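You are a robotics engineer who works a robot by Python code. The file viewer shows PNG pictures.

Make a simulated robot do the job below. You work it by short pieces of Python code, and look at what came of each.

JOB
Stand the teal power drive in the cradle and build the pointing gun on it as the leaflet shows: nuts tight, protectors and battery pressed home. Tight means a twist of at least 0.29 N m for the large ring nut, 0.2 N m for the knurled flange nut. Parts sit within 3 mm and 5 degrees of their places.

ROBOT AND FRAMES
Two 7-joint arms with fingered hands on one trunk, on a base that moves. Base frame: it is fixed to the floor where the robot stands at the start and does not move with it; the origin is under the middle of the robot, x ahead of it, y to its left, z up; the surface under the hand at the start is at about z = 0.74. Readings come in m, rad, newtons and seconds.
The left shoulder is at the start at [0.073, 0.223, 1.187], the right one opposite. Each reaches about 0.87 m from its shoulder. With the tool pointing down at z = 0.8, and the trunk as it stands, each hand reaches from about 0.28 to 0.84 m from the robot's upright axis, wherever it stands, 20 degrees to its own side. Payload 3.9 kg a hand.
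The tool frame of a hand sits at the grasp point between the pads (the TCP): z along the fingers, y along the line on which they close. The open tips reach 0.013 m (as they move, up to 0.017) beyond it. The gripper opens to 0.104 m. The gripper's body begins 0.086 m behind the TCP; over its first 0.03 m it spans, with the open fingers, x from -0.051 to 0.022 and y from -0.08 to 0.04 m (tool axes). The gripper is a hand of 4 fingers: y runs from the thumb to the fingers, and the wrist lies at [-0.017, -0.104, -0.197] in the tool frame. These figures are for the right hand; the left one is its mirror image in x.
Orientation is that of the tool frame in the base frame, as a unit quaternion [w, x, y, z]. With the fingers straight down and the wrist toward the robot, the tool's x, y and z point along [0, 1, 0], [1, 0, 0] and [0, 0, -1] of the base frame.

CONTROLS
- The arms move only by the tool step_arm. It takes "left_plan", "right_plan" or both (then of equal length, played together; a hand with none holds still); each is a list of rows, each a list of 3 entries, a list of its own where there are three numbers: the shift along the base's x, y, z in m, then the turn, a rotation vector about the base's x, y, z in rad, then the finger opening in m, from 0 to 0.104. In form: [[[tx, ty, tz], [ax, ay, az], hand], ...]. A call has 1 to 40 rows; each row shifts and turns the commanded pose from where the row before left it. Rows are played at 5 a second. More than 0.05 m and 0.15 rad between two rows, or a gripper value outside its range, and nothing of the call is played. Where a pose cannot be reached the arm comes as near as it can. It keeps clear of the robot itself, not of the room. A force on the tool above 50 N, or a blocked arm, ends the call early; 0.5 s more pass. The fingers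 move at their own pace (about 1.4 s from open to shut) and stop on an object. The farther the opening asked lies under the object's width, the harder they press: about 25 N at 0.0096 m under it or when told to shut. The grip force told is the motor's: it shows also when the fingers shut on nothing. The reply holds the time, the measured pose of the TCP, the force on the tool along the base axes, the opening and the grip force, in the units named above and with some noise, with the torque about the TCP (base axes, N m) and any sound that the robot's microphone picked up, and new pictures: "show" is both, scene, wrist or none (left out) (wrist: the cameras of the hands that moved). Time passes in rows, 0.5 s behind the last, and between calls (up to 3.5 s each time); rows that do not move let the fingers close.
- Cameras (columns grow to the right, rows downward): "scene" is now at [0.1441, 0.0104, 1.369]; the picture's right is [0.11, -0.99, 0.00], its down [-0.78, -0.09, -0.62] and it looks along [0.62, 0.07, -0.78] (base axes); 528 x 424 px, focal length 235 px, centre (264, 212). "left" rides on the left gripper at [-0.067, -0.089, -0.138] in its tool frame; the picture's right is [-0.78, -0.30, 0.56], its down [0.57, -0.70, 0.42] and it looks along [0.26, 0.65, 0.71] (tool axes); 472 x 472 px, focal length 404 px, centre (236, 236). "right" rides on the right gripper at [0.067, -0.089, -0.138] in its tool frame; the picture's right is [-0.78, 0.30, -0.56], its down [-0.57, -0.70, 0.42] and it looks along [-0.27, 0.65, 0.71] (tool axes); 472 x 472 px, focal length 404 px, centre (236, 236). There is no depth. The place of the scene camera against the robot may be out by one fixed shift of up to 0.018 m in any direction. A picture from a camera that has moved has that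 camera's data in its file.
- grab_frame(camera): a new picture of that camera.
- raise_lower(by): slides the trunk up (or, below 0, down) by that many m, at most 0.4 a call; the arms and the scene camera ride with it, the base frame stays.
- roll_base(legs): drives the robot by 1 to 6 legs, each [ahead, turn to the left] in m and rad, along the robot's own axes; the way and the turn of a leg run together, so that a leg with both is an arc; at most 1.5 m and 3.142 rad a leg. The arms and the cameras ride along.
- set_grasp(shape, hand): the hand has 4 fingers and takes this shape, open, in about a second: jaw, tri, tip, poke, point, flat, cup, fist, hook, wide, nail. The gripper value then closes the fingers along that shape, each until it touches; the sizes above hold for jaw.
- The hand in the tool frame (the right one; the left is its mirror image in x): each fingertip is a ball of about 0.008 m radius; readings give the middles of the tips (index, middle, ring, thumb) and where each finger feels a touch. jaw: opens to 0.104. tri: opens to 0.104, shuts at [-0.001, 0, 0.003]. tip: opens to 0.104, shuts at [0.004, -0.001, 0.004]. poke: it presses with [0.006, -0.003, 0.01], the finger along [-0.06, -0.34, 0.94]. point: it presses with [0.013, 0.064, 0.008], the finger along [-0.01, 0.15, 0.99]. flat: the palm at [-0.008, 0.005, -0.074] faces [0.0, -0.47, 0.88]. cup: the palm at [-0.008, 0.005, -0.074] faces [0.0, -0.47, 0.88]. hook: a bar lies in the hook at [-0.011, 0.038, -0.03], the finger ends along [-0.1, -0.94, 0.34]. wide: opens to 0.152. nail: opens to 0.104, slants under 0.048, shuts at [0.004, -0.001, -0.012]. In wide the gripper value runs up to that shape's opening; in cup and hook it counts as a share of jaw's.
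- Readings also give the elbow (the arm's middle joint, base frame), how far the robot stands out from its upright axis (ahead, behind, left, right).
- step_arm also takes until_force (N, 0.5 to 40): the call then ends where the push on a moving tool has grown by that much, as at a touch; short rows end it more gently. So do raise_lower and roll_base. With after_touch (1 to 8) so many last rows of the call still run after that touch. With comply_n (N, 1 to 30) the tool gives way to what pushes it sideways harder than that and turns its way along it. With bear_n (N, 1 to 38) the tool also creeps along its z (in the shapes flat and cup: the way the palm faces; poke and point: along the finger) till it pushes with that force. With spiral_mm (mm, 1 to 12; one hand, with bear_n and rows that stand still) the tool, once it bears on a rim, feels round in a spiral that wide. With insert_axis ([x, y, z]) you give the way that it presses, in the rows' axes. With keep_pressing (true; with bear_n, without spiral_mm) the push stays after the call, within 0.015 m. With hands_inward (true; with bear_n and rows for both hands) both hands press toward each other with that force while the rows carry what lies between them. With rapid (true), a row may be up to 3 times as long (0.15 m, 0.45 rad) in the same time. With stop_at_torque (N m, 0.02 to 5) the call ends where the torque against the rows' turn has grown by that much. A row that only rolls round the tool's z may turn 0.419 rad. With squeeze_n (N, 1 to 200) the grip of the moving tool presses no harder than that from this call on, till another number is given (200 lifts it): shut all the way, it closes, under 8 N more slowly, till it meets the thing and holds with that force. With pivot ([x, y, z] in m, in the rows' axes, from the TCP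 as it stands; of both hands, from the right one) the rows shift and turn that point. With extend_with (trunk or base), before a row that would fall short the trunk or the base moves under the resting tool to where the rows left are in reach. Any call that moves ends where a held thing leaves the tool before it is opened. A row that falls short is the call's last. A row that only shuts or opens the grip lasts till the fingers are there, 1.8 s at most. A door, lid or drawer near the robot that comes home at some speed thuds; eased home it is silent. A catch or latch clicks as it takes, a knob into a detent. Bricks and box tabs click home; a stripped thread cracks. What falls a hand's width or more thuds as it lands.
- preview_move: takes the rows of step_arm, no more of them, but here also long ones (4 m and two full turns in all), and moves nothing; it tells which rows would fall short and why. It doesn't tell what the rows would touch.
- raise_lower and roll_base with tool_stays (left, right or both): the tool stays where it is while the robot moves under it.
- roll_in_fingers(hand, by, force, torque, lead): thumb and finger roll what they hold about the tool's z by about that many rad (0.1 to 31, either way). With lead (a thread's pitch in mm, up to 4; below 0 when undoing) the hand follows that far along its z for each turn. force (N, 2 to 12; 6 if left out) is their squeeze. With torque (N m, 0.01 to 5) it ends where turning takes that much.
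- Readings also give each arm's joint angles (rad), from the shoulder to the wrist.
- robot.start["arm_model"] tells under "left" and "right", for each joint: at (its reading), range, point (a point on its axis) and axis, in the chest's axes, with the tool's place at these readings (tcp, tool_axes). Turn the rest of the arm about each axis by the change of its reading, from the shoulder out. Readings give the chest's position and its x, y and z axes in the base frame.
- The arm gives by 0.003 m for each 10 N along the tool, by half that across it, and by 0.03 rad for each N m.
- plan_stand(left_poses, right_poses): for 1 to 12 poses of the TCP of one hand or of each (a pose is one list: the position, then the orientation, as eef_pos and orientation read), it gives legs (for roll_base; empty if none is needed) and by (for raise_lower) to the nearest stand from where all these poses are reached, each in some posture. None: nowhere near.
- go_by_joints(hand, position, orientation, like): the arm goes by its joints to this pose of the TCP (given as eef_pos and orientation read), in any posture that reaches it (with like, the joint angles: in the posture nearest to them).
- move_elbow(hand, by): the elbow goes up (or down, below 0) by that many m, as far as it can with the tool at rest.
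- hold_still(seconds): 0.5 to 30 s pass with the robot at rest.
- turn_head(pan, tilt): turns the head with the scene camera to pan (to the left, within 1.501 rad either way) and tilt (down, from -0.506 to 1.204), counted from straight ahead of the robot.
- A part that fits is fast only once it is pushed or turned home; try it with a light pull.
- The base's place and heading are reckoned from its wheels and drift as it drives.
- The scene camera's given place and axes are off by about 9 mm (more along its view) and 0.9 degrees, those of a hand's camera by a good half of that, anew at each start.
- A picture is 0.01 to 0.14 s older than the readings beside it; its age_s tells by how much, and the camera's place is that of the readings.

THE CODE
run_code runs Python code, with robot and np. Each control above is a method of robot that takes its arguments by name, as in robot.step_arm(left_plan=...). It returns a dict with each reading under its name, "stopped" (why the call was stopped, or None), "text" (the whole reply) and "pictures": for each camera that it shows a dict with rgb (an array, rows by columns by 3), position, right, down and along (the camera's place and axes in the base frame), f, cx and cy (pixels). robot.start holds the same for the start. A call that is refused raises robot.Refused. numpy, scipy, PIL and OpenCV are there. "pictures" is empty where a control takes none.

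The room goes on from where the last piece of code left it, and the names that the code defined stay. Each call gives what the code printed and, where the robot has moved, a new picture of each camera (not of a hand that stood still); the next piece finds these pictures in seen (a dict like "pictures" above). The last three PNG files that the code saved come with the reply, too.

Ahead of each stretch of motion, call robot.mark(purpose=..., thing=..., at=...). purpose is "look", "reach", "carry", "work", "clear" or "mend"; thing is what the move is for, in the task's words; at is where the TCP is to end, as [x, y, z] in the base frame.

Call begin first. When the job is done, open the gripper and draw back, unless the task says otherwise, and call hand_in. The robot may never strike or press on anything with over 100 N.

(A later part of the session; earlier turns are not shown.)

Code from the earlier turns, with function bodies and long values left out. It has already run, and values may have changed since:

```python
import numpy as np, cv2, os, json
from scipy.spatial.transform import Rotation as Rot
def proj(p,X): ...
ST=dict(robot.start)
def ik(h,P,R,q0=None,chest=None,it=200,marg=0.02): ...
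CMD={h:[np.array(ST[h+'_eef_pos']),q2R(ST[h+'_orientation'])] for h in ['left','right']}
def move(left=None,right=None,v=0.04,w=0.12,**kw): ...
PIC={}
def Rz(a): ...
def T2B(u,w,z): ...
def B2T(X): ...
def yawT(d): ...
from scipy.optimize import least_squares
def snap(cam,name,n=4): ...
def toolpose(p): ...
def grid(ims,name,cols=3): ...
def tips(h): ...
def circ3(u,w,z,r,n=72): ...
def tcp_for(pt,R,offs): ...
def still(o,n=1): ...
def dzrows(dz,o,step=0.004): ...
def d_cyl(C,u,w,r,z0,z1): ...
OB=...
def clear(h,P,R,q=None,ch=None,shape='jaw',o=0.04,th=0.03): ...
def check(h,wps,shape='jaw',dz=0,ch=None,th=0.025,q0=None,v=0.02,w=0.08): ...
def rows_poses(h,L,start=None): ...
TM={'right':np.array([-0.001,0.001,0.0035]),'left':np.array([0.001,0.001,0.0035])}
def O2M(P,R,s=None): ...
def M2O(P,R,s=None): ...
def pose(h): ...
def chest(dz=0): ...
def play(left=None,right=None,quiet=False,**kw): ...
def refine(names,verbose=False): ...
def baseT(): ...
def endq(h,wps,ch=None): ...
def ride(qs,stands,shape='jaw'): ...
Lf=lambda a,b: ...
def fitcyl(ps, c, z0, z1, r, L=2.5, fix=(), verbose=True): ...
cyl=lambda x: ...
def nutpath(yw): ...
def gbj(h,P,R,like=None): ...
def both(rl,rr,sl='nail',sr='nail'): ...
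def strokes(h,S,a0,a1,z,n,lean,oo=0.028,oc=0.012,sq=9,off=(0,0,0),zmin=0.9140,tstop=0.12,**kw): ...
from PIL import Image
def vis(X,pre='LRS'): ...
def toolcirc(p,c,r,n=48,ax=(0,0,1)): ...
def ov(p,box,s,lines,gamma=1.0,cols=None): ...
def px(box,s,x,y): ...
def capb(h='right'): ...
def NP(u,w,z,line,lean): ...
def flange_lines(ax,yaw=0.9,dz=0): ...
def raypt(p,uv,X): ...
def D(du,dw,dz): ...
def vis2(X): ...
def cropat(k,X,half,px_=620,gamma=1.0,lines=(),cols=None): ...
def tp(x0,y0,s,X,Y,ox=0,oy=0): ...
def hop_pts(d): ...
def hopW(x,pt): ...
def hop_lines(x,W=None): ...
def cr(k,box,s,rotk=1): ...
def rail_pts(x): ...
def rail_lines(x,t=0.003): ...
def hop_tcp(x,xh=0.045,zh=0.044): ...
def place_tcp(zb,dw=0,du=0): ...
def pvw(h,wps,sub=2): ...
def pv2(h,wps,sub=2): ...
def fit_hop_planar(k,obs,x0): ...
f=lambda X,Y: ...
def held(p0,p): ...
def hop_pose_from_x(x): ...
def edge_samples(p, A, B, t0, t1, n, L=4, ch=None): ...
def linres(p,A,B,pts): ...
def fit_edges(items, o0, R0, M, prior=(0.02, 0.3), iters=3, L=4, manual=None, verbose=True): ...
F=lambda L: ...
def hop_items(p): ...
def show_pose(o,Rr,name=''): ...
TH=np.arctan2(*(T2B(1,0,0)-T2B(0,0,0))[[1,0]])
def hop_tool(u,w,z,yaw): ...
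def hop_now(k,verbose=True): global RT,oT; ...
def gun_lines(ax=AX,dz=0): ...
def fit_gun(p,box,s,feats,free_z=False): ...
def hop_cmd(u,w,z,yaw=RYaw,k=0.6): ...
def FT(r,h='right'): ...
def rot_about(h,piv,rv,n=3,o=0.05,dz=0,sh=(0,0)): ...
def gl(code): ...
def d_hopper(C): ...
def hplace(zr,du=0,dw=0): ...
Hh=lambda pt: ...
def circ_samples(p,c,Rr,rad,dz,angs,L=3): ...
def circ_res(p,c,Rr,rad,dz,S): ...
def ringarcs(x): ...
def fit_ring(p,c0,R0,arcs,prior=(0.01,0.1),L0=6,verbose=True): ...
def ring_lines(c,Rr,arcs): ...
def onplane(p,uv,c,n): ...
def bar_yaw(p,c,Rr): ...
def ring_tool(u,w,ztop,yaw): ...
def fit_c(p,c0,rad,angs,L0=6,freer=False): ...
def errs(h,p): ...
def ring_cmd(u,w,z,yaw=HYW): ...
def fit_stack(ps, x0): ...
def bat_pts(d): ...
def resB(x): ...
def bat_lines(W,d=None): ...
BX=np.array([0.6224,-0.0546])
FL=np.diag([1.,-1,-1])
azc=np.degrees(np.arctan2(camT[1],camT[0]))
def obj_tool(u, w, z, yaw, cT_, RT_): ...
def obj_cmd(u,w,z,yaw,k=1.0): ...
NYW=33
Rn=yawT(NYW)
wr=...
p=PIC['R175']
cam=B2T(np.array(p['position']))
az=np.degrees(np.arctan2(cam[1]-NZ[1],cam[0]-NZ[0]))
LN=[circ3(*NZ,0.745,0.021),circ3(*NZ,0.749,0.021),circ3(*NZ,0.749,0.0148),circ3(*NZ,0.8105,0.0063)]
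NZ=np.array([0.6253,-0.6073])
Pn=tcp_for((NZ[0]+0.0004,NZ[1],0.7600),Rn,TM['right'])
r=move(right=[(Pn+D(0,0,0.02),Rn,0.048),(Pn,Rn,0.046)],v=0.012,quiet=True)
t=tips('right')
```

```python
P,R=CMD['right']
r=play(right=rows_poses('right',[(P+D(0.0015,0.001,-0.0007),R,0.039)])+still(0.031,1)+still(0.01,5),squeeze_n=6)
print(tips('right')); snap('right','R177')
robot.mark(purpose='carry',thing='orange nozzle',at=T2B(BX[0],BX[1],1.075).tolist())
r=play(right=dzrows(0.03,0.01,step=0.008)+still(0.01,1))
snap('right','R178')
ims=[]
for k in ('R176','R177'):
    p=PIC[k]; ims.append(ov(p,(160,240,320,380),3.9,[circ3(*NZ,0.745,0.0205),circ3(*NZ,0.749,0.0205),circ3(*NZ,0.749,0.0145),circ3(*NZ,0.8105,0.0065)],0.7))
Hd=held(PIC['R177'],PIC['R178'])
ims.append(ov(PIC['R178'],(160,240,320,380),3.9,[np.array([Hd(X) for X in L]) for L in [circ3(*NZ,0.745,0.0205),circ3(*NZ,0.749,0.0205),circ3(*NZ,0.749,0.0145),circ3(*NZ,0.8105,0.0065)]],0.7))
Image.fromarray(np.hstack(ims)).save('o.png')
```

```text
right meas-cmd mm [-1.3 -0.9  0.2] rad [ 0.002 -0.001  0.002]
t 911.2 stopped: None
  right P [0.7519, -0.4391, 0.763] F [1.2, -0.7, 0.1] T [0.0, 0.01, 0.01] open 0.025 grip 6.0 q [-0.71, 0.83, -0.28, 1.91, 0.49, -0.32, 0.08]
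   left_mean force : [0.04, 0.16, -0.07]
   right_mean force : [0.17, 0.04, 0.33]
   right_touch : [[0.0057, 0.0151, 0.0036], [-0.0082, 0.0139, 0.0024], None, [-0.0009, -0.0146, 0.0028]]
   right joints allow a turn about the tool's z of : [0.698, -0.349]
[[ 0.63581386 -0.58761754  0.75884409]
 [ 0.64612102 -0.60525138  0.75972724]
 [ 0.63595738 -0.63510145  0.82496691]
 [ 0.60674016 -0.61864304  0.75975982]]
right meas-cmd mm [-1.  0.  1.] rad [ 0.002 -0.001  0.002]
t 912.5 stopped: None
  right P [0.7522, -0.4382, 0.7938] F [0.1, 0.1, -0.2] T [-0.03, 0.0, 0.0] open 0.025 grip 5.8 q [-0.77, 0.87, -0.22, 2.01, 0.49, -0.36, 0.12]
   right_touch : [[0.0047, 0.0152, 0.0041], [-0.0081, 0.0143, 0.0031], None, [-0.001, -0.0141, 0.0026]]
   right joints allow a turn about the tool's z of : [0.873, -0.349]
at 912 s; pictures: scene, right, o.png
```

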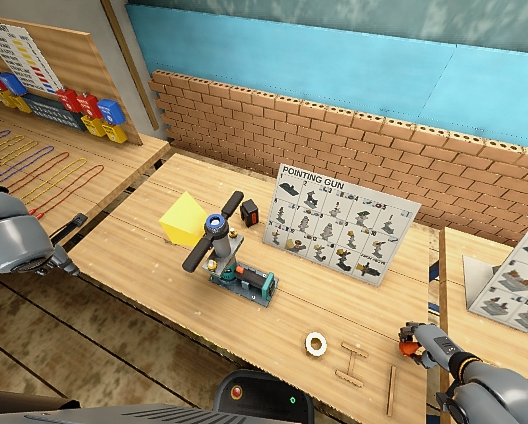

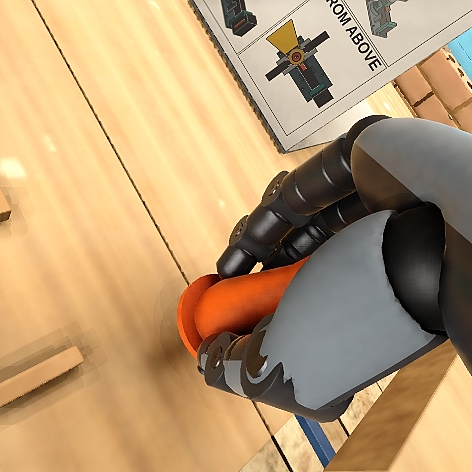

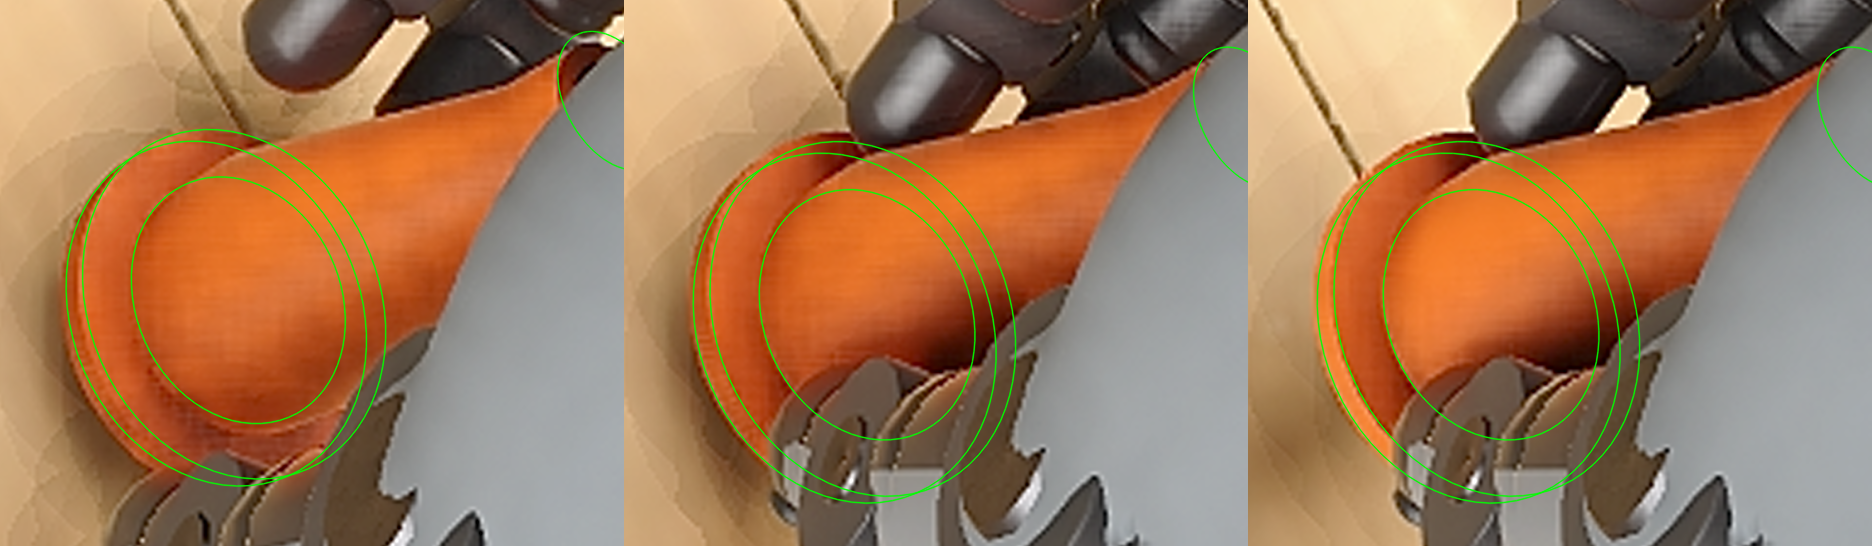

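```python
def noz_r(h):  # radius at height h above the spigot's bottom
    return np.interp(h,[0.008,0.019,0.059,0.0695],[0.0147,0.0147,0.0065,0.0065])
def sil_pts(p,c,n,hs,side):
    cam=np.array(p['position']); out=[]
    for h in hs:
        X=c+n*h; v=cam-X; v-=n*(v@n); d=np.linalg.norm(v); v/=d; t=np.cross(n,v)*side
        k=(noz_r(h+0.0005)-noz_r(h-0.0005))/0.001; hz=(cam-X)@n
        cs=np.clip((noz_r(h)+k*hz)/d,-1,1); out.append(X+noz_r(h)*(v*cs+t*np.sqrt(1-cs*cs)))
    return out
def noz_fit(p,c0,n0,prior=(0.002,0.03)):
    c,n=c0.copy(),n0.copy(); P1,Rt1=toolpose(p)
    for it in range(3):
        Rr=Rt1@FL; v=np.cross(Rr[:,2],n); Rr=Rot.from_rotvec(v).as_matrix()@Rr
        segs=[]
        for side,h0,h1 in ((-1,0.022,0.054),(1,0.036,0.045)):
            A,B=sil_pts(p,c,n,[h0,h1],side); segs.append((side,h0,h1,edge_samples(p,A,B,0,1,10 if side<0 else 0,3)))
        arcs=[(0.0207,0.0042,azc+np.arange(-70,15,6)),(0.0207,0.0078,azc+np.arange(-112,-85,5))]
        S=[circ_samples(p,c,Rr,rad,dz,an,3) for rad,dz,an in arcs]
        def res(x):
            Rn=Rr@Rot.from_rotvec([x[3],x[4],0]).as_matrix(); cn=c+x[:3]
            o=[circ_res(p,cn,Rn,rad,dz,S[j]) for j,(rad,dz,an) in enumerate(arcs)]
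            for side,h0,h1,pts in segs:
                if len(pts): o.append(linres(p,*sil_pts(p,cn,Rn[:,2],[h0,h1],side),pts))
            return np.concatenate(o+[(cn-c0)[:2]/prior[0],[(cn-c0)[2]/0.0003],(Rn[:,2]-n0)/prior[1]])
        s=least_squares(res,np.zeros(5),x_scale=[.001]*3+[.01]*2,loss='soft_l1',f_scale=0.5)
        c=c+s.x[:3]; Rr=Rr@Rot.from_rotvec([s.x[3],s.x[4],0]).as_matrix(); n=Rr[:,2]
    print('rms',np.round(np.std(s.fun),2)); return c,Rr
p=PIC['R176']; print([np.round(np.ravel(proj(p,X))) for X in sil_pts(p,T2B(*NZ,0.741),np.array([0,0,1.]),[0.022,0.054],-1)])
for k in ('R176','R177'):
    c,Rr=noz_fit(PIC[k],T2B(*NZ,0.741),np.array([0,0,1.])); show_pose(c,Rr,k)
Hd=held(PIC['R177'],PIC['R178']); c,Rr=noz_fit(PIC['R178'],Hd(c),Rr[:,2]); show_pose(c,Rr,'R178')
P1,Rt1=toolpose(PIC['R178']); cT=Rt1.T@(c-P1); RrT=Rt1.T@Rr; print(cT,RrT[:,2])
OB.pop('nozzle',None); OB['top']=lambda C: d_cyl(C,*BX,0.022,1.0,1.0505)
yw=80
wr=[(*obj_tool(0.66,-0.56,0.87,40,cT,RrT),0.01),(*obj_tool(0.70,-0.36,0.99,60,cT,RrT),0.01),(*obj_tool(0.645,-0.12,1.08,yw-2,cT,RrT),0.01),(*obj_tool(*BX,1.07,yw,cT,RrT),0.01)]
check('right',wr+[(*obj_tool(*BX,1.0465,yw,cT,RrT),0.04)],'tri'); print(pv2('right',wr,3))
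```

```text
[array([227., 276.]), array([279., 262.])]
rms 0.52
R176 [ 0.6248 -0.6075  0.741 ] x [-0.545  0.838 -0.003] z [-0.015 -0.006  1.   ] yaw 123.0
rms 0.21
R177 [ 0.6255 -0.6064  0.741 ] x [-0.546  0.838  0.007] z [-0.013 -0.017  1.   ] yaw 123.1
rms 0.14
R178 [ 0.6256 -0.6053  0.7711] x [-0.545  0.838  0.002] z [-0.021 -0.016  1.   ] yaw 123.0
[-0.00029288  0.00146984  0.02179379] [-0.00170176 -0.02404084 -0.99970953]
right ik 0.0002 q [0.88, 0.36, -1.03, 1.93, 0.75, -1.3, 0.42] clear {'barrel': (0.01, [0.616, -0.026, 1.064]), 'top': (0.007, [0.638, -0.03, 1.064]), 'handle': (0.021, [0.638, -0.03, 1.064])}
odo [-0.00077327 -0.00267241 -0.00305811]
every row is in reach
right fingertips at the last pose, as now bent (base frame): [[0.609, 0.114, 1.088], [0.629, 0.115, 1.089], [0.649, 0.093, 1.156], [0.621, 0.074, 1.09]]
at 912 s; pictures: scene
```

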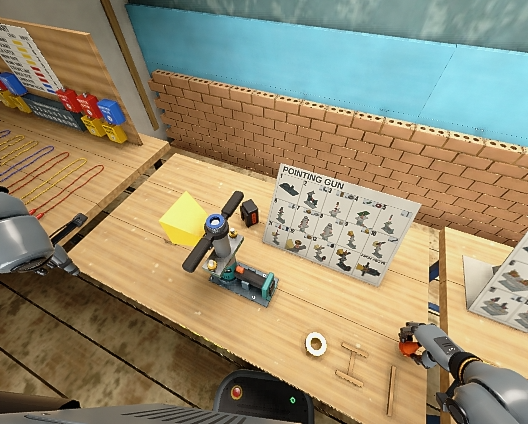

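```python
c2=c+D(0.0005,0.0002,0); n2=Rz(TH)@np.array([-0.006,-0.010,1.0]); n2/=np.linalg.norm(n2)
Rr2=Rot.from_rotvec(np.cross(Rr[:,2],n2)).as_matrix()@Rr
cT=Rt1.T@(c2-P1); RrT=Rt1.T@Rr2
wr=[(*obj_tool(0.66,-0.56,0.87,40,cT,RrT),0.01),(*obj_tool(0.70,-0.36,0.99,60,cT,RrT),0.01),(*obj_tool(0.645,-0.12,1.08,yw-2,cT,RrT),0.01),(*obj_tool(*BX,1.072,yw,cT,RrT),0.01)]
r=move(right=wr,v=0.035,quiet=True)
r=move(right=[(*obj_tool(*BX,1.061,yw,cT,RrT),0.01)],v=0.004)
snap('right','R179'); p=PIC['R179']; P1,Rt1=toolpose(p); c,Rr=P1+Rt1@cT,Rt1@RrT; show_pose(c,Rr)
nzarcs=[(0.0207,0.0042,None),(0.0207,0.0078,None)]
Lg=[circ3(*BX,1.0505,0.0211),circ3(*BX,1.0505,0.0124),circ3(*BX,1.047,0.0217),circ3(*BX,1.033,0.0294)]
Image.fromarray(ov(p,(100,230,290,400),6,ring_lines(c,Rr,nzarcs)+Lg,0.6,cols=[(0,255,0)]*2+[(255,0,0)]*4)).save('o.png')
```

```text
right meas-cmd mm [-0.   0.2  0.6] rad [ 0.006  0.003 -0.011]
t 918.5 stopped: None
  right P [0.6178, 0.0948, 1.0834] F [0.1, 0.0, 0.0] T [-0.06, -0.02, 0.02] open 0.0246 grip 5.7 q [0.88, 0.36, -1.01, 1.96, 0.74, -1.32, 0.43]
   right_touch : [[0.0048, 0.0151, 0.0044], [-0.0081, 0.0137, 0.0026], None, [-0.001, -0.0137, 0.0043]]
   right joints allow a turn about the tool's z of : [1.222, -2.618]
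 [ 0.6221 -0.0554  1.0607] x [-0.983  0.184  0.001] z [ 0.    -0.006  1.   ] yaw 169.4
at 919 s; pictures: scene, right, o.png
```

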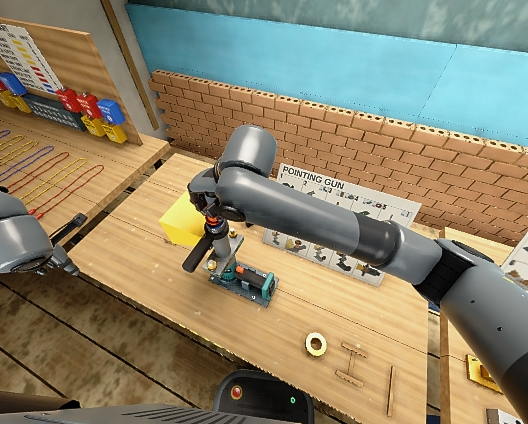

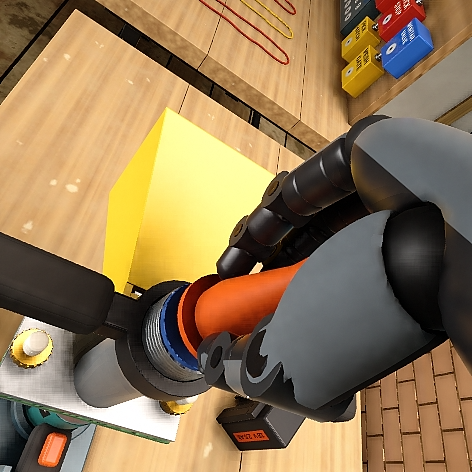

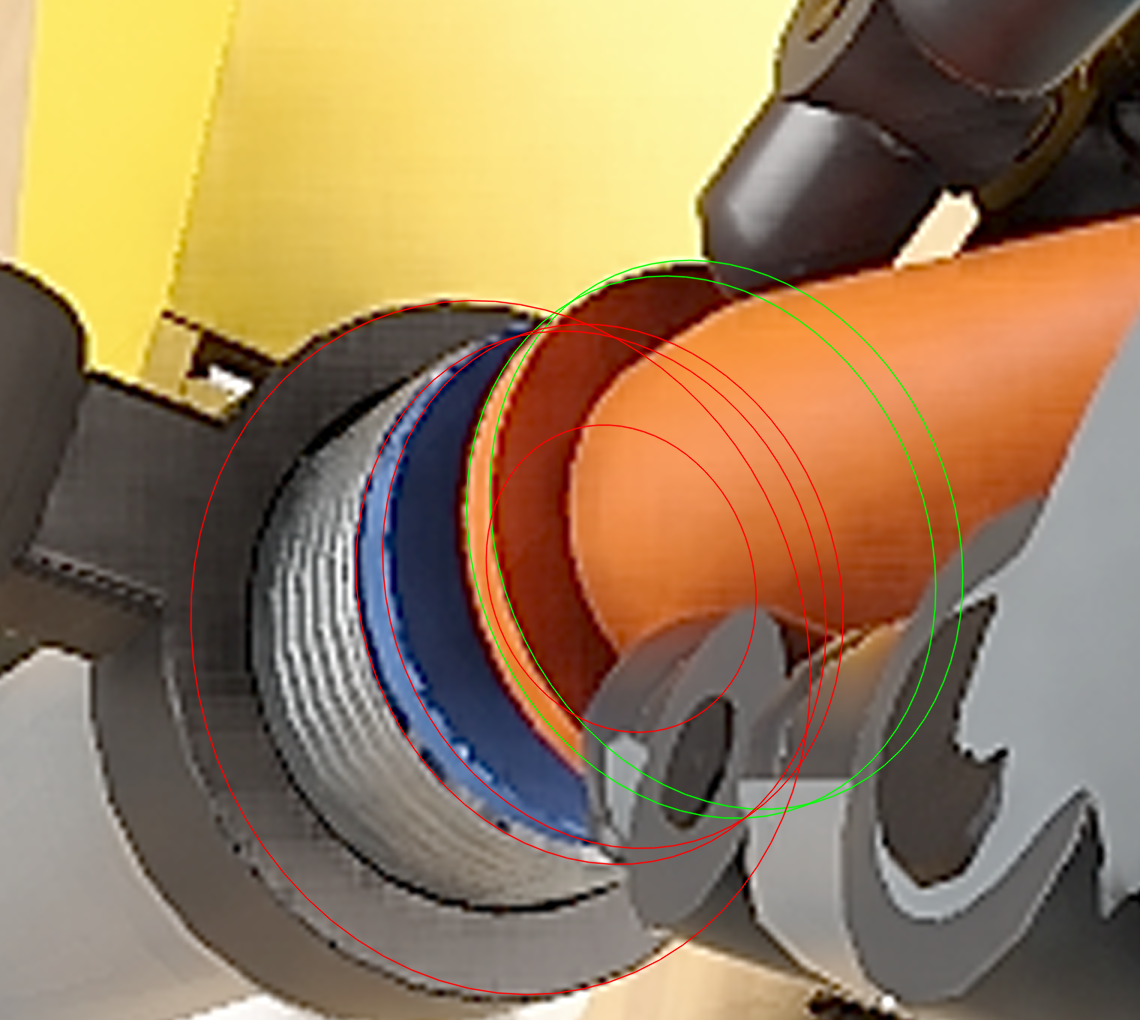

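```python
P,R=CMD['right']
robot.mark(purpose='work',thing='orange nozzle',at=(P-np.array([0,0,0.014])).tolist())
L=[(P+D(0.0003,0.0007,-z),R,0.01) for z in [0.002,0.005,0.008,0.010,0.0115,0.013,0.0145,0.016,0.0175,0.019]]
r=play(right=rows_poses('right',L),until_force=2.0); print(FT(r))
snap('right','R180'); p=PIC['R180']; P1,Rt1=toolpose(p); c,Rr=P1+Rt1@cT,Rt1@RrT; show_pose(c,Rr)
Image.fromarray(ov(p,(100,230,290,400),6,ring_lines(c,Rr,nzarcs)+Lg[:1],0.6,cols=[(0,255,0)]*2+[(255,0,0)]*4)).save('o.png')
```

```text
right meas-cmd mm [-1.  -1.4  5.9] rad [ 0.006  0.003 -0.011]
t 920.8 stopped: stopped in row 9 (right hand): the force on the tool changed by as much as was asked; the commanded pose now lies on the row's line, as far along as the tool got
  right P [0.617, 0.0939, 1.0697] F [0.1, -0.2, 1.1] T [-0.01, -0.02, 0.01] open 0.0266 grip 6.4 q [0.86, 0.36, -1.03, 1.95, 0.72, -1.3, 0.43]
   right_touch : [[0.0047, 0.0151, 0.0035], [-0.0088, 0.0141, 0.0036], None, [-0.0007, -0.0136, 0.0031]]
   right joints allow a turn about the tool's z of : [1.396, -2.618]
   stopped in row 9 (right hand) : the force on the tool changed by as much as was asked; the commanded pose now lies on the row's line, as far along as the tool got
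(array([ 0.05, -0.22,  1.1 ]), array([-0.014, -0.017,  0.01 ]))
 [ 0.6216 -0.0543  1.0477] x [-0.983  0.183  0.001] z [-0.    -0.007  1.   ] yaw 169.5
at 921 s; pictures: scene, right, o.png
```

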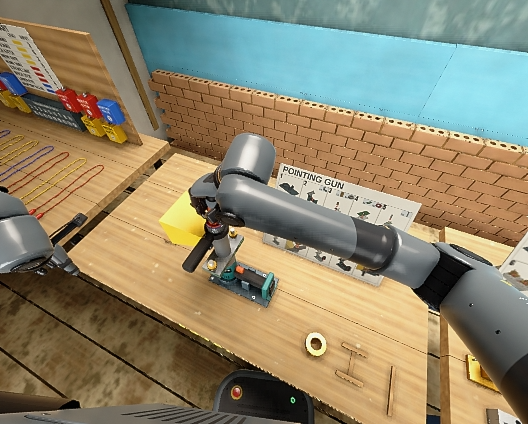

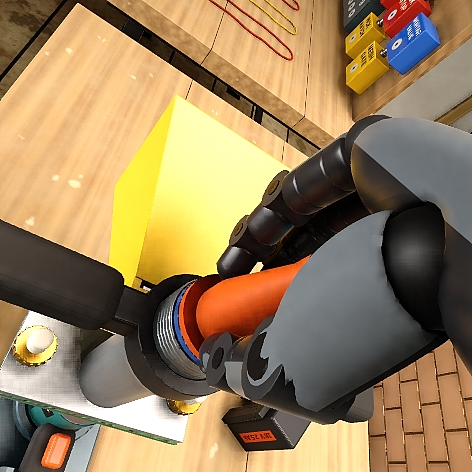

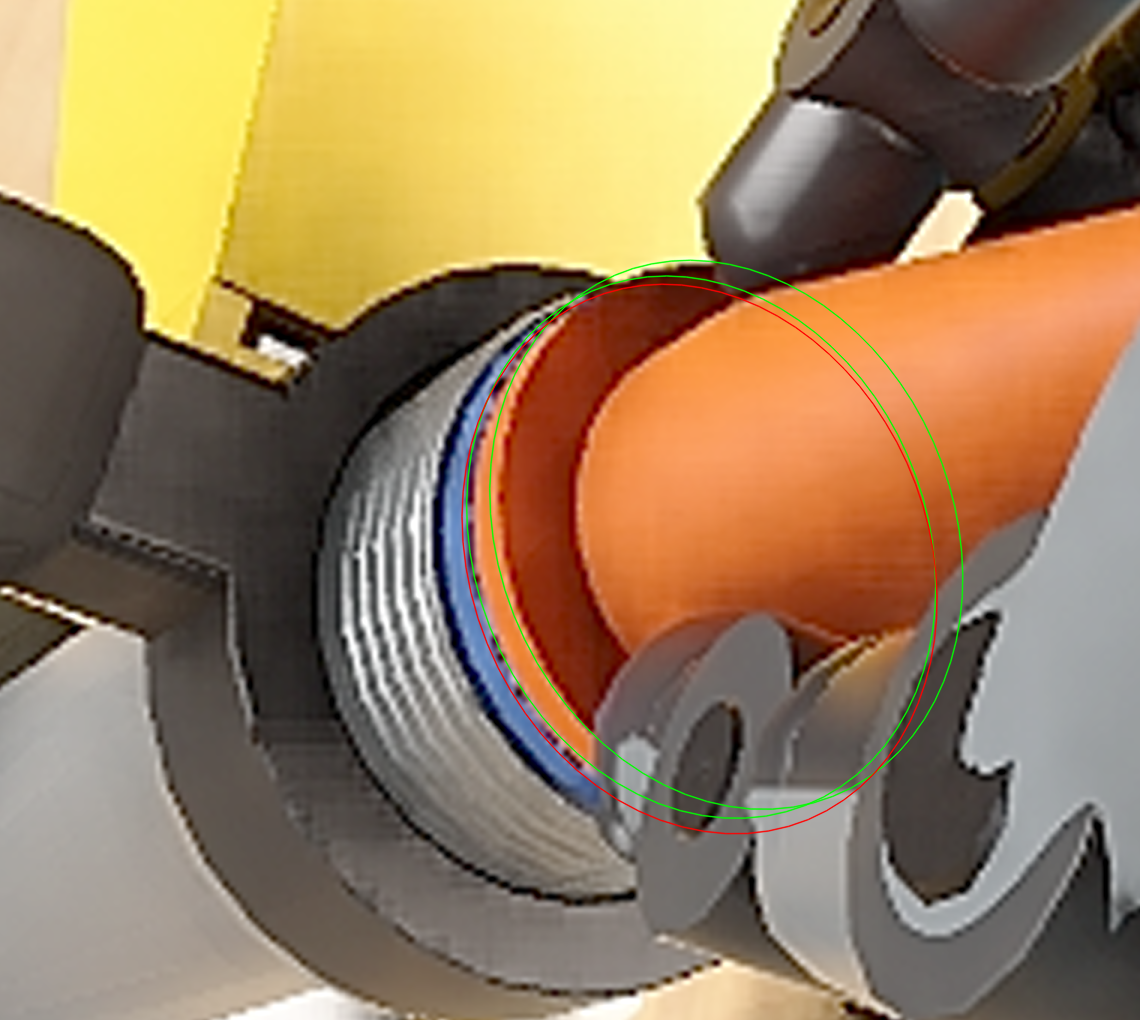

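```python
RN=np.array([0.538,-0.378])
print(vis2(T2B(*RN,0.76))[:40])
LN=[circ3(*RN,0.741,0.029),circ3(*RN,0.767,0.029),circ3(*RN,0.767,0.016)]
grid([cropat(k,T2B(*RN,0.755),0.045,lines=LN) for k in ('R43','R45','R33','L61','S168','L93')],'o.png')
```

```text
[('R43', 1.7, -109, 32), ('R44', 1.7, -109, 32), ('R45', 1.55, -109, 38), ('R63', 1.36, -99, 23), ('R62', 1.35, -100, 23), ('R33', 1.32, -106, 49), ('R64', 1.29, -100, 27), ('R61', 1.28, -100, 27), ('R68', 1.16, -114, 14), ('R69', 1.16, -113, 14), ('R67', 1.13, -114, 17), ('R70', 1.12, -114, 18), ('R0', 0.89, 138, 61), ('L41', 0.87, 86, 34), ('L40', 0.84, 86, 36), ('L36', 0.83, 85, 37), ('L37', 0.83, 86, 36), ('L38', 0.83, 86, 36), ('L39', 0.83, 86, 36), ('L14', 0.81, 82, 25), ('L12', 0.8, 87, 29), ('L13', 0.79, 83, 28), ('L42', 0.79, 86, 39), ('L35', 0.74, 74, 11), ('L53', 0.74, 87, 44), ('L60', 0.74, 88, 44), ('L33', 0.73, 75, 12), ('L59', 0.72, 88, 46), ('L52', 0.71, 87, 45), ('L61', 0.71, 86, 33), ('L65', 0.71, 86, 33), ('L66', 0.71, 86, 33), ('L67', 0.71, 86, 33), ('L71', 0.71, 86, 33), ('L72', 0.71, 86, 33), ('L73', 0.71, 86, 33), ('L77', 0.71, 86, 33), ('L78', 0.71, 86, 33), ('L79', 0.71, 87, 33), ('L80', 0.71, 86, 33)]
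at 921 s; pictures: o.png
```

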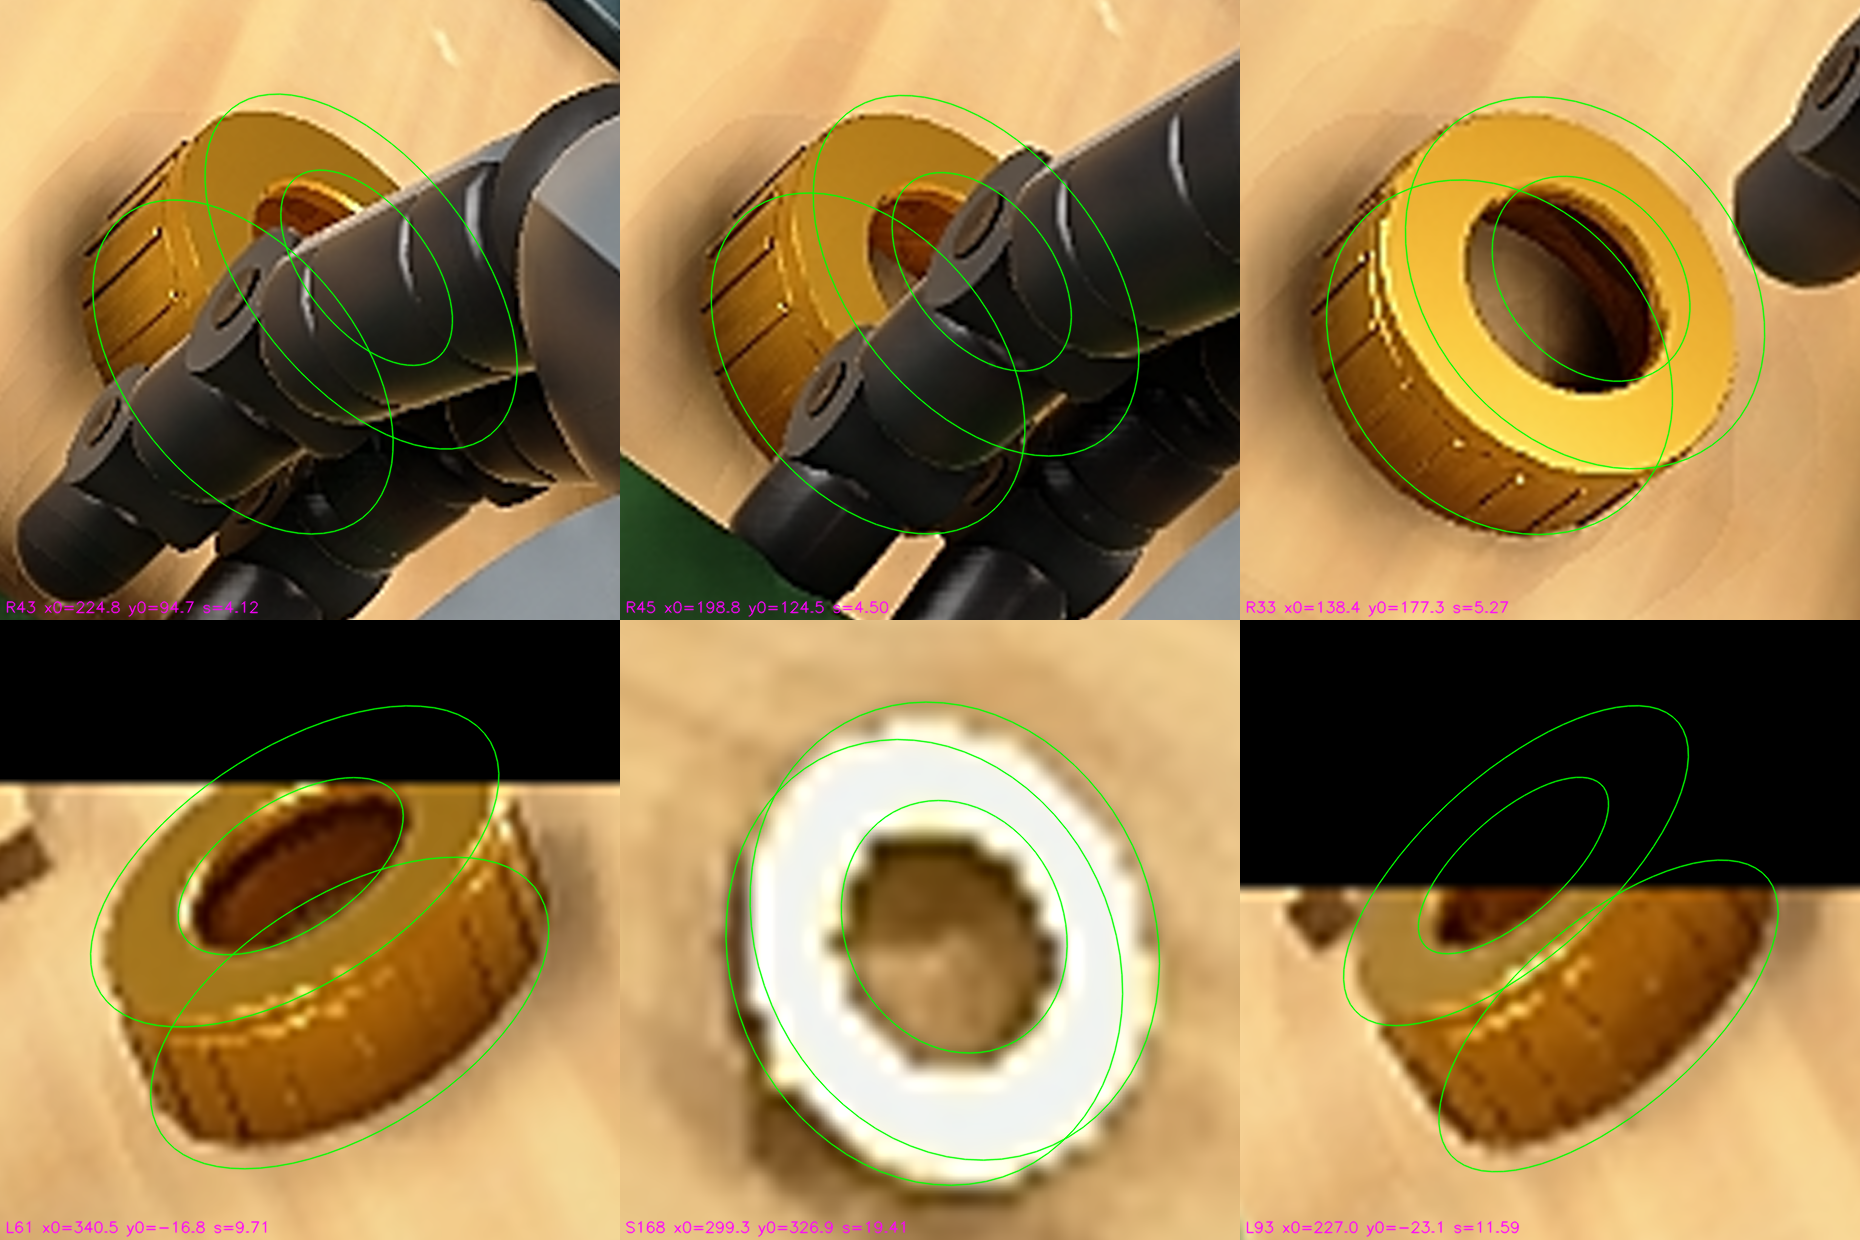

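```python
RN=np.array([0.5365,-0.379])
OB['top']=lambda C: np.minimum(d_cyl(C,*BX,0.0148,1.0,1.075),d_cyl(C,*BX,0.008,1.0,1.117))
q=np.array(ST['right_joint angles']); ch=chest()
def TP(yw,z,S=None,off=(0,0,0)):
    S=BX if S is None else S; R=yawT(yw); return tcp_for((S[0],S[1],z),R,TM['right'])+np.array(off),R
for seq in (np.arange(80,241,20),np.arange(80,-41,-20)):
    qq=q.copy()
    for yw in seq:
        P,R=TP(yw,1.052); qq,e=ik('right',P,R,qq,ch)[:2]
        c_=clear('right',P,R,qq,ch,'tri',0.07,0.03)
        print(yw,'%.4f'%e,np.round(qq,2).tolist(),{k:v[0] for k,v in c_.items()})
```

```text
80 0.0000 [0.85, 0.36, -1.05, 1.93, 0.7, -1.26, 0.41] {'barrel': 0.013, 'handle': 0.015, 'top': 0.016}
100 0.0000 [0.92, 0.39, -1.01, 1.86, 1.03, -1.19, 0.0] {'barrel': 0.014, 'handle': 0.015, 'top': 0.016}
120 0.0001 [1.0, 0.37, -0.98, 1.73, 1.34, -1.23, -0.43] {'barrel': 0.014, 'handle': 0.015, 'top': 0.016}
140 0.0000 [1.09, 0.3, -0.96, 1.55, 1.57, -1.36, -0.84] {'barrel': 0.013, 'handle': 0.007, 'top': 0.016}
160 0.0000 [1.18, 0.19, -0.96, 1.33, 1.7, -1.55, -1.21] {'barrel': 0.013, 'handle': 0.006, 'top': 0.016}
180 0.0000 [1.28, 0.07, -0.98, 1.11, 1.76, -1.74, -1.56] {'barrel': 0.013, 'handle': 0.006, 'top': 0.016}
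200 0.0000 [1.39, -0.07, -1.02, 0.89, 1.76, -1.9, -1.91] {'barrel': 0.012, 'handle': 0.006, 'top': 0.016}
220 0.0000 [1.53, -0.18, -1.17, 0.7, 1.82, -1.99, -2.29] {'barrel': 0.012, 'handle': 0.008, 'top': 0.016}
240 0.0000 [1.68, -0.25, -1.46, 0.62, 1.99, -1.98, -2.65] {'barrel': 0.012, 'handle': 0.015, 'top': 0.016}
80 0.0000 [0.85, 0.36, -1.05, 1.93, 0.7, -1.26, 0.41] {'barrel': 0.013, 'handle': 0.015, 'top': 0.016}
60 0.0000 [0.81, 0.29, -1.09, 1.94, 0.44, -1.41, 0.78] {'barrel': 0.013, 'handle': 0.015, 'top': 0.016}
40 0.0000 [0.79, 0.19, -1.13, 1.89, 0.24, -1.61, 1.09] {'barrel': 0.013, 'handle': 0.008, 'top': 0.016}
20 0.0000 [0.79, 0.06, -1.14, 1.78, 0.12, -1.81, 1.36] {'barrel': 0.013, 'handle': 0.006, 'top': 0.016}
0 0.0000 [0.72, -0.14, -1.07, 1.59, -0.09, -1.99, 1.52] {'barrel': 0.013, 'handle': 0.006, 'top': 0.016}
-20 0.0140 [0.55, -0.38, -0.91, 1.37, -0.47, -1.99, 1.58] {'barrel': 0.014, 'handle': 0.006, 'top': 0.016}
-40 0.0465 [0.59, -0.38, -0.88, 1.26, -0.41, -1.99, 1.89] {'barrel': 0.014, 'handle': 0.007, 'top': 0.016}
at 921 s; pictures: none, as the robot has not moved
```

```python
OB['ringnut']=lambda C: d_cyl(C,*RN,0.0295,0.74,0.764)
P,R=CMD['right']; RYW=100
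Pr,Rr_=TP(RYW,0.7565,RN)
wr=[(P+D(0,0,0.04),R,0.05),(P+D(0,-0.005,0.075),R,0.055),(T2B(0.62,-0.18,1.11),yawT(88),0.07),(T2B(0.575,-0.33,0.93),yawT(RYW-2),0.08),(Pr+D(0,0,0.065),Rr_,0.08),(Pr+D(0,0,0.045),Rr_,0.08)]
check('right',wr+[(Pr,Rr_,0.078)],'tri')
wb=[(Pr+D(0,0,0.06),Rr_,0.059),(*TP(125,0.98,(0.57,-0.29)),0.059),(*TP(165,1.14,(0.61,-0.15)),0.059),(*TP(190,1.155),0.059),(*TP(195,1.12),0.059),(*TP(195,1.064),0.059)]
check('right',wr+[(Pr,Rr_,0.078)]+wb,'tri'); print(pv2('right',wr+[(Pr,Rr_,0.078)]+wb,3))
```

```text
right ik 0.0002 q [-0.14, 0.91, -0.91, 2.03, 0.88, -0.66, -0.76] clear {'barrel': (0.021, [0.613, -0.037, 1.076]), 'top': (-0.004, [0.635, -0.041, 1.076]), 'ringnut': (0.01, [0.538, -0.332, 0.765])}
right ik 0.0003 q [1.35, -0.03, -0.95, 0.96, 1.73, -1.9, -1.8] clear {'barrel': (0.014, [0.585, -0.054, 1.063]), 'top': (-0.004, [0.635, -0.041, 1.077]), 'ringnut': (0.007, [0.539, -0.335, 0.769]), 'handle': (0.018, [0.585, -0.054, 1.063])}
odo [-0.00077327 -0.00267241 -0.00305811]
every row is in reach
right fingertips at the last pose, as now bent (base frame): [[0.607, 0.079, 1.064], [0.598, 0.097, 1.064], [0.609, 0.124, 1.132], [0.638, 0.106, 1.065]]
at 921 s; pictures: scene
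```

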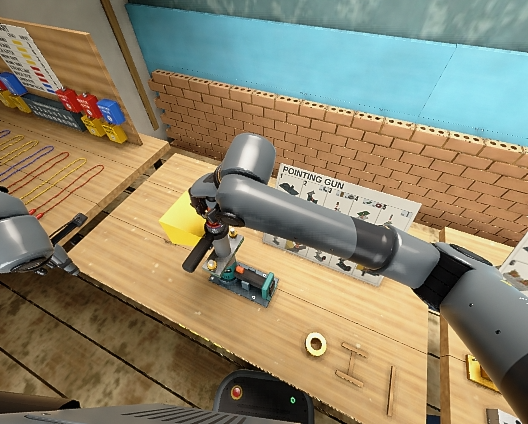

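```python
robot.mark(purpose='clear',thing='orange nozzle',at=wr[1][0].tolist())
r=play(right=still(0.033,1)+still(0.046,1),quiet=True)
r=move(right=wr[:2],v=0.022,quiet=True)
snap('right','R181')
robot.mark(purpose='reach',thing='large ring nut',at=Pr.tolist())
r=move(right=wr[2:],v=0.038)
snap('right','R182'); snap('scene','S182'); p=PIC['R182']
cam=B2T(np.array(p['position'])); az=np.degrees(np.arctan2(cam[1]-RN[1],cam[0]-RN[0]))
print(fit_c(p,(*RN,0.7412),0.0295,az+np.arange(-70,50,8),5,True),fit_c(p,(*RN,0.764),0.0158,az+np.arange(-70,70,10),5,True))
LN=[circ3(*RN,0.741,0.0295),circ3(*RN,0.764,0.029),circ3(*RN,0.764,0.0158)]
Lg=[circ3(*BX,1.0545,0.0207),circ3(*BX,1.1165,0.0065),circ3(*BX,1.047,0.0217)]
grid([cropat('R182',T2B(*RN,0.755),0.045,px_=900,lines=LN),cropat('R181',T2B(*BX,1.075),0.05,px_=900,lines=Lg)],'o.png',cols=2)
```

```text
right meas-cmd mm [ 0.1  1.2 -1.2] rad [-0.001 -0.004  0.005]
t 927.3 stopped: None
  right P [0.6118, -0.2392, 0.8038] F [-0.4, 0.0, 0.4] T [0.01, -0.01, -0.02] open 0.0761 grip 0.1 q [-0.08, 1.06, -0.96, 2.18, 0.84, -0.64, -0.6]
   right joints allow a turn about the tool's z of : [1.396, -4.189]
(array([ 0.5359, -0.3819,  0.0276]), 0.56) (array([ 0.5363, -0.3804,  0.0164]), 0.58)
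at 927 s; pictures: scene, right, o.png
```

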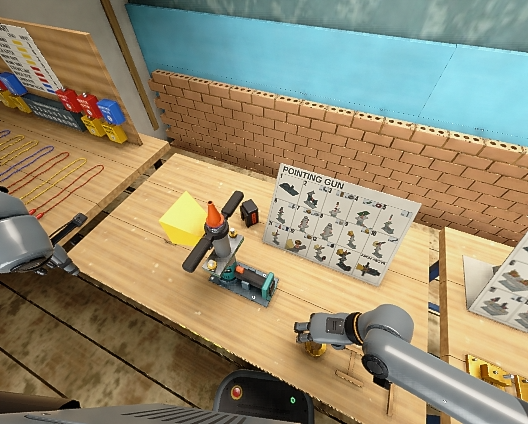

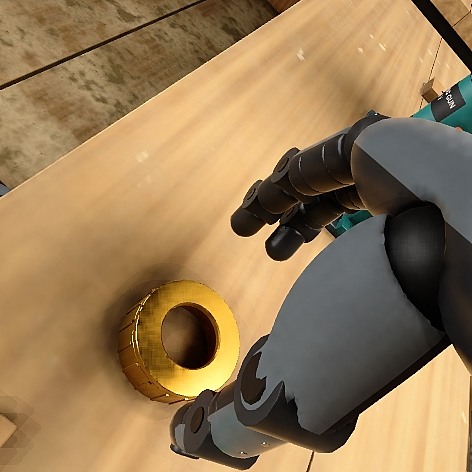

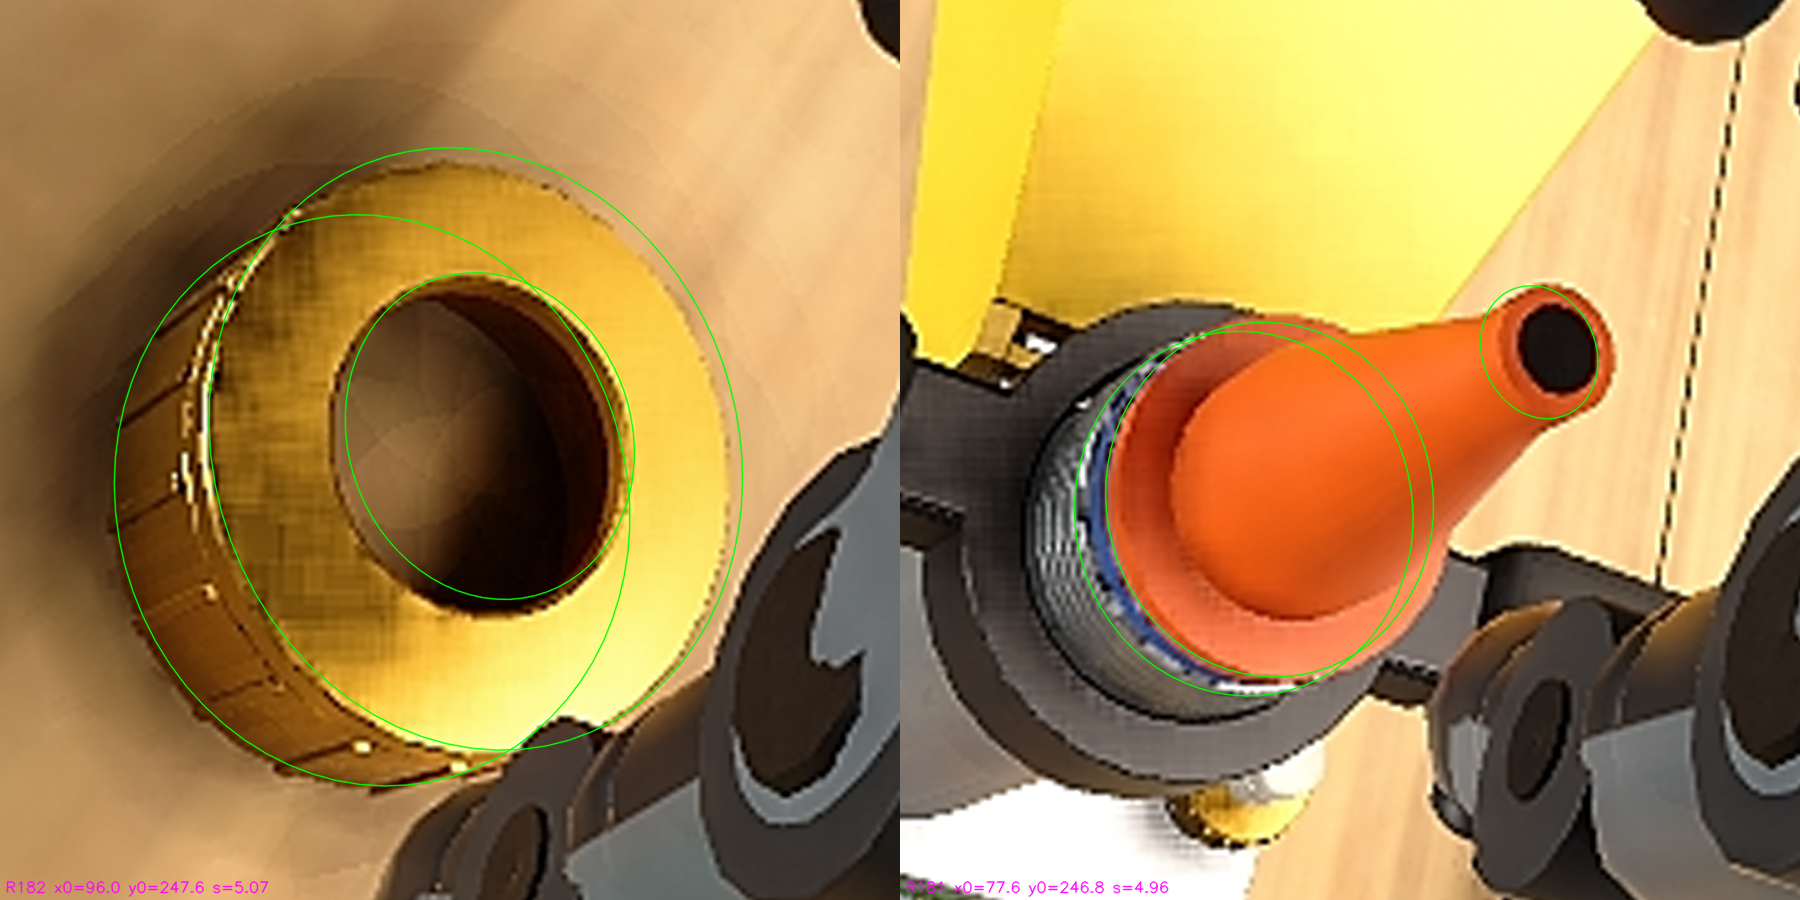

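```python
RN=np.array([0.5362,-0.3805])
Pr,Rr_=TP(RYW,0.7555,RN)
r=move(right=[(Pr+D(0,0,0.018),Rr_,0.078),(Pr,Rr_,0.076)],v=0.011,quiet=True)
snap('right','R183'); t=tips('right'); print(t,(t[0]+t[1])/4+t[3]/2)
p=PIC['R183']
nutarcs=[(0.0283,0,azc+np.arange(-175,-95,6)),(0.0163,0,azc+np.arange(-80,60,10)),(0.0288,-0.0226,azc+np.arange(-70,30,7))]
for k in ('R182','R183'):
    P1,Rt1=toolpose(PIC[k]); c,Rr=fit_ring(PIC[k],T2B(*RN,0.7638),Rt1@FL,nutarcs,L0=4,prior=(0.003,0.05)); show_pose(c,Rr,k)
Image.fromarray(ov(p,(140,210,320,400),5,ring_lines(c,Rr,nutarcs),0.8)).save('o.png')
```

```text
[[ 0.51650201 -0.33819282  0.75443509]
 [ 0.5379839  -0.33224973  0.75480705]
 [ 0.56568872 -0.38284589  0.81262401]
 [ 0.5440451  -0.42759875  0.75723317]] [ 0.53564403 -0.38141001  0.75592712]
rms 0.62 sigma [0.0001 0.0002 0.0004 0.0058 0.0063]
R182 [ 0.5361 -0.3811  0.7652] x [-0.984 -0.178 -0.021] z [-0.023  0.011  1.   ] yaw -169.8
rms 0.71 sigma [0.0001 0.0002 0.0003 0.0045 0.0065]
R183 [ 0.5365 -0.3811  0.7654] x [-0.984 -0.177 -0.02 ] z [-0.023  0.015  1.   ] yaw -169.8
at 929 s; pictures: scene, right, o.png
```

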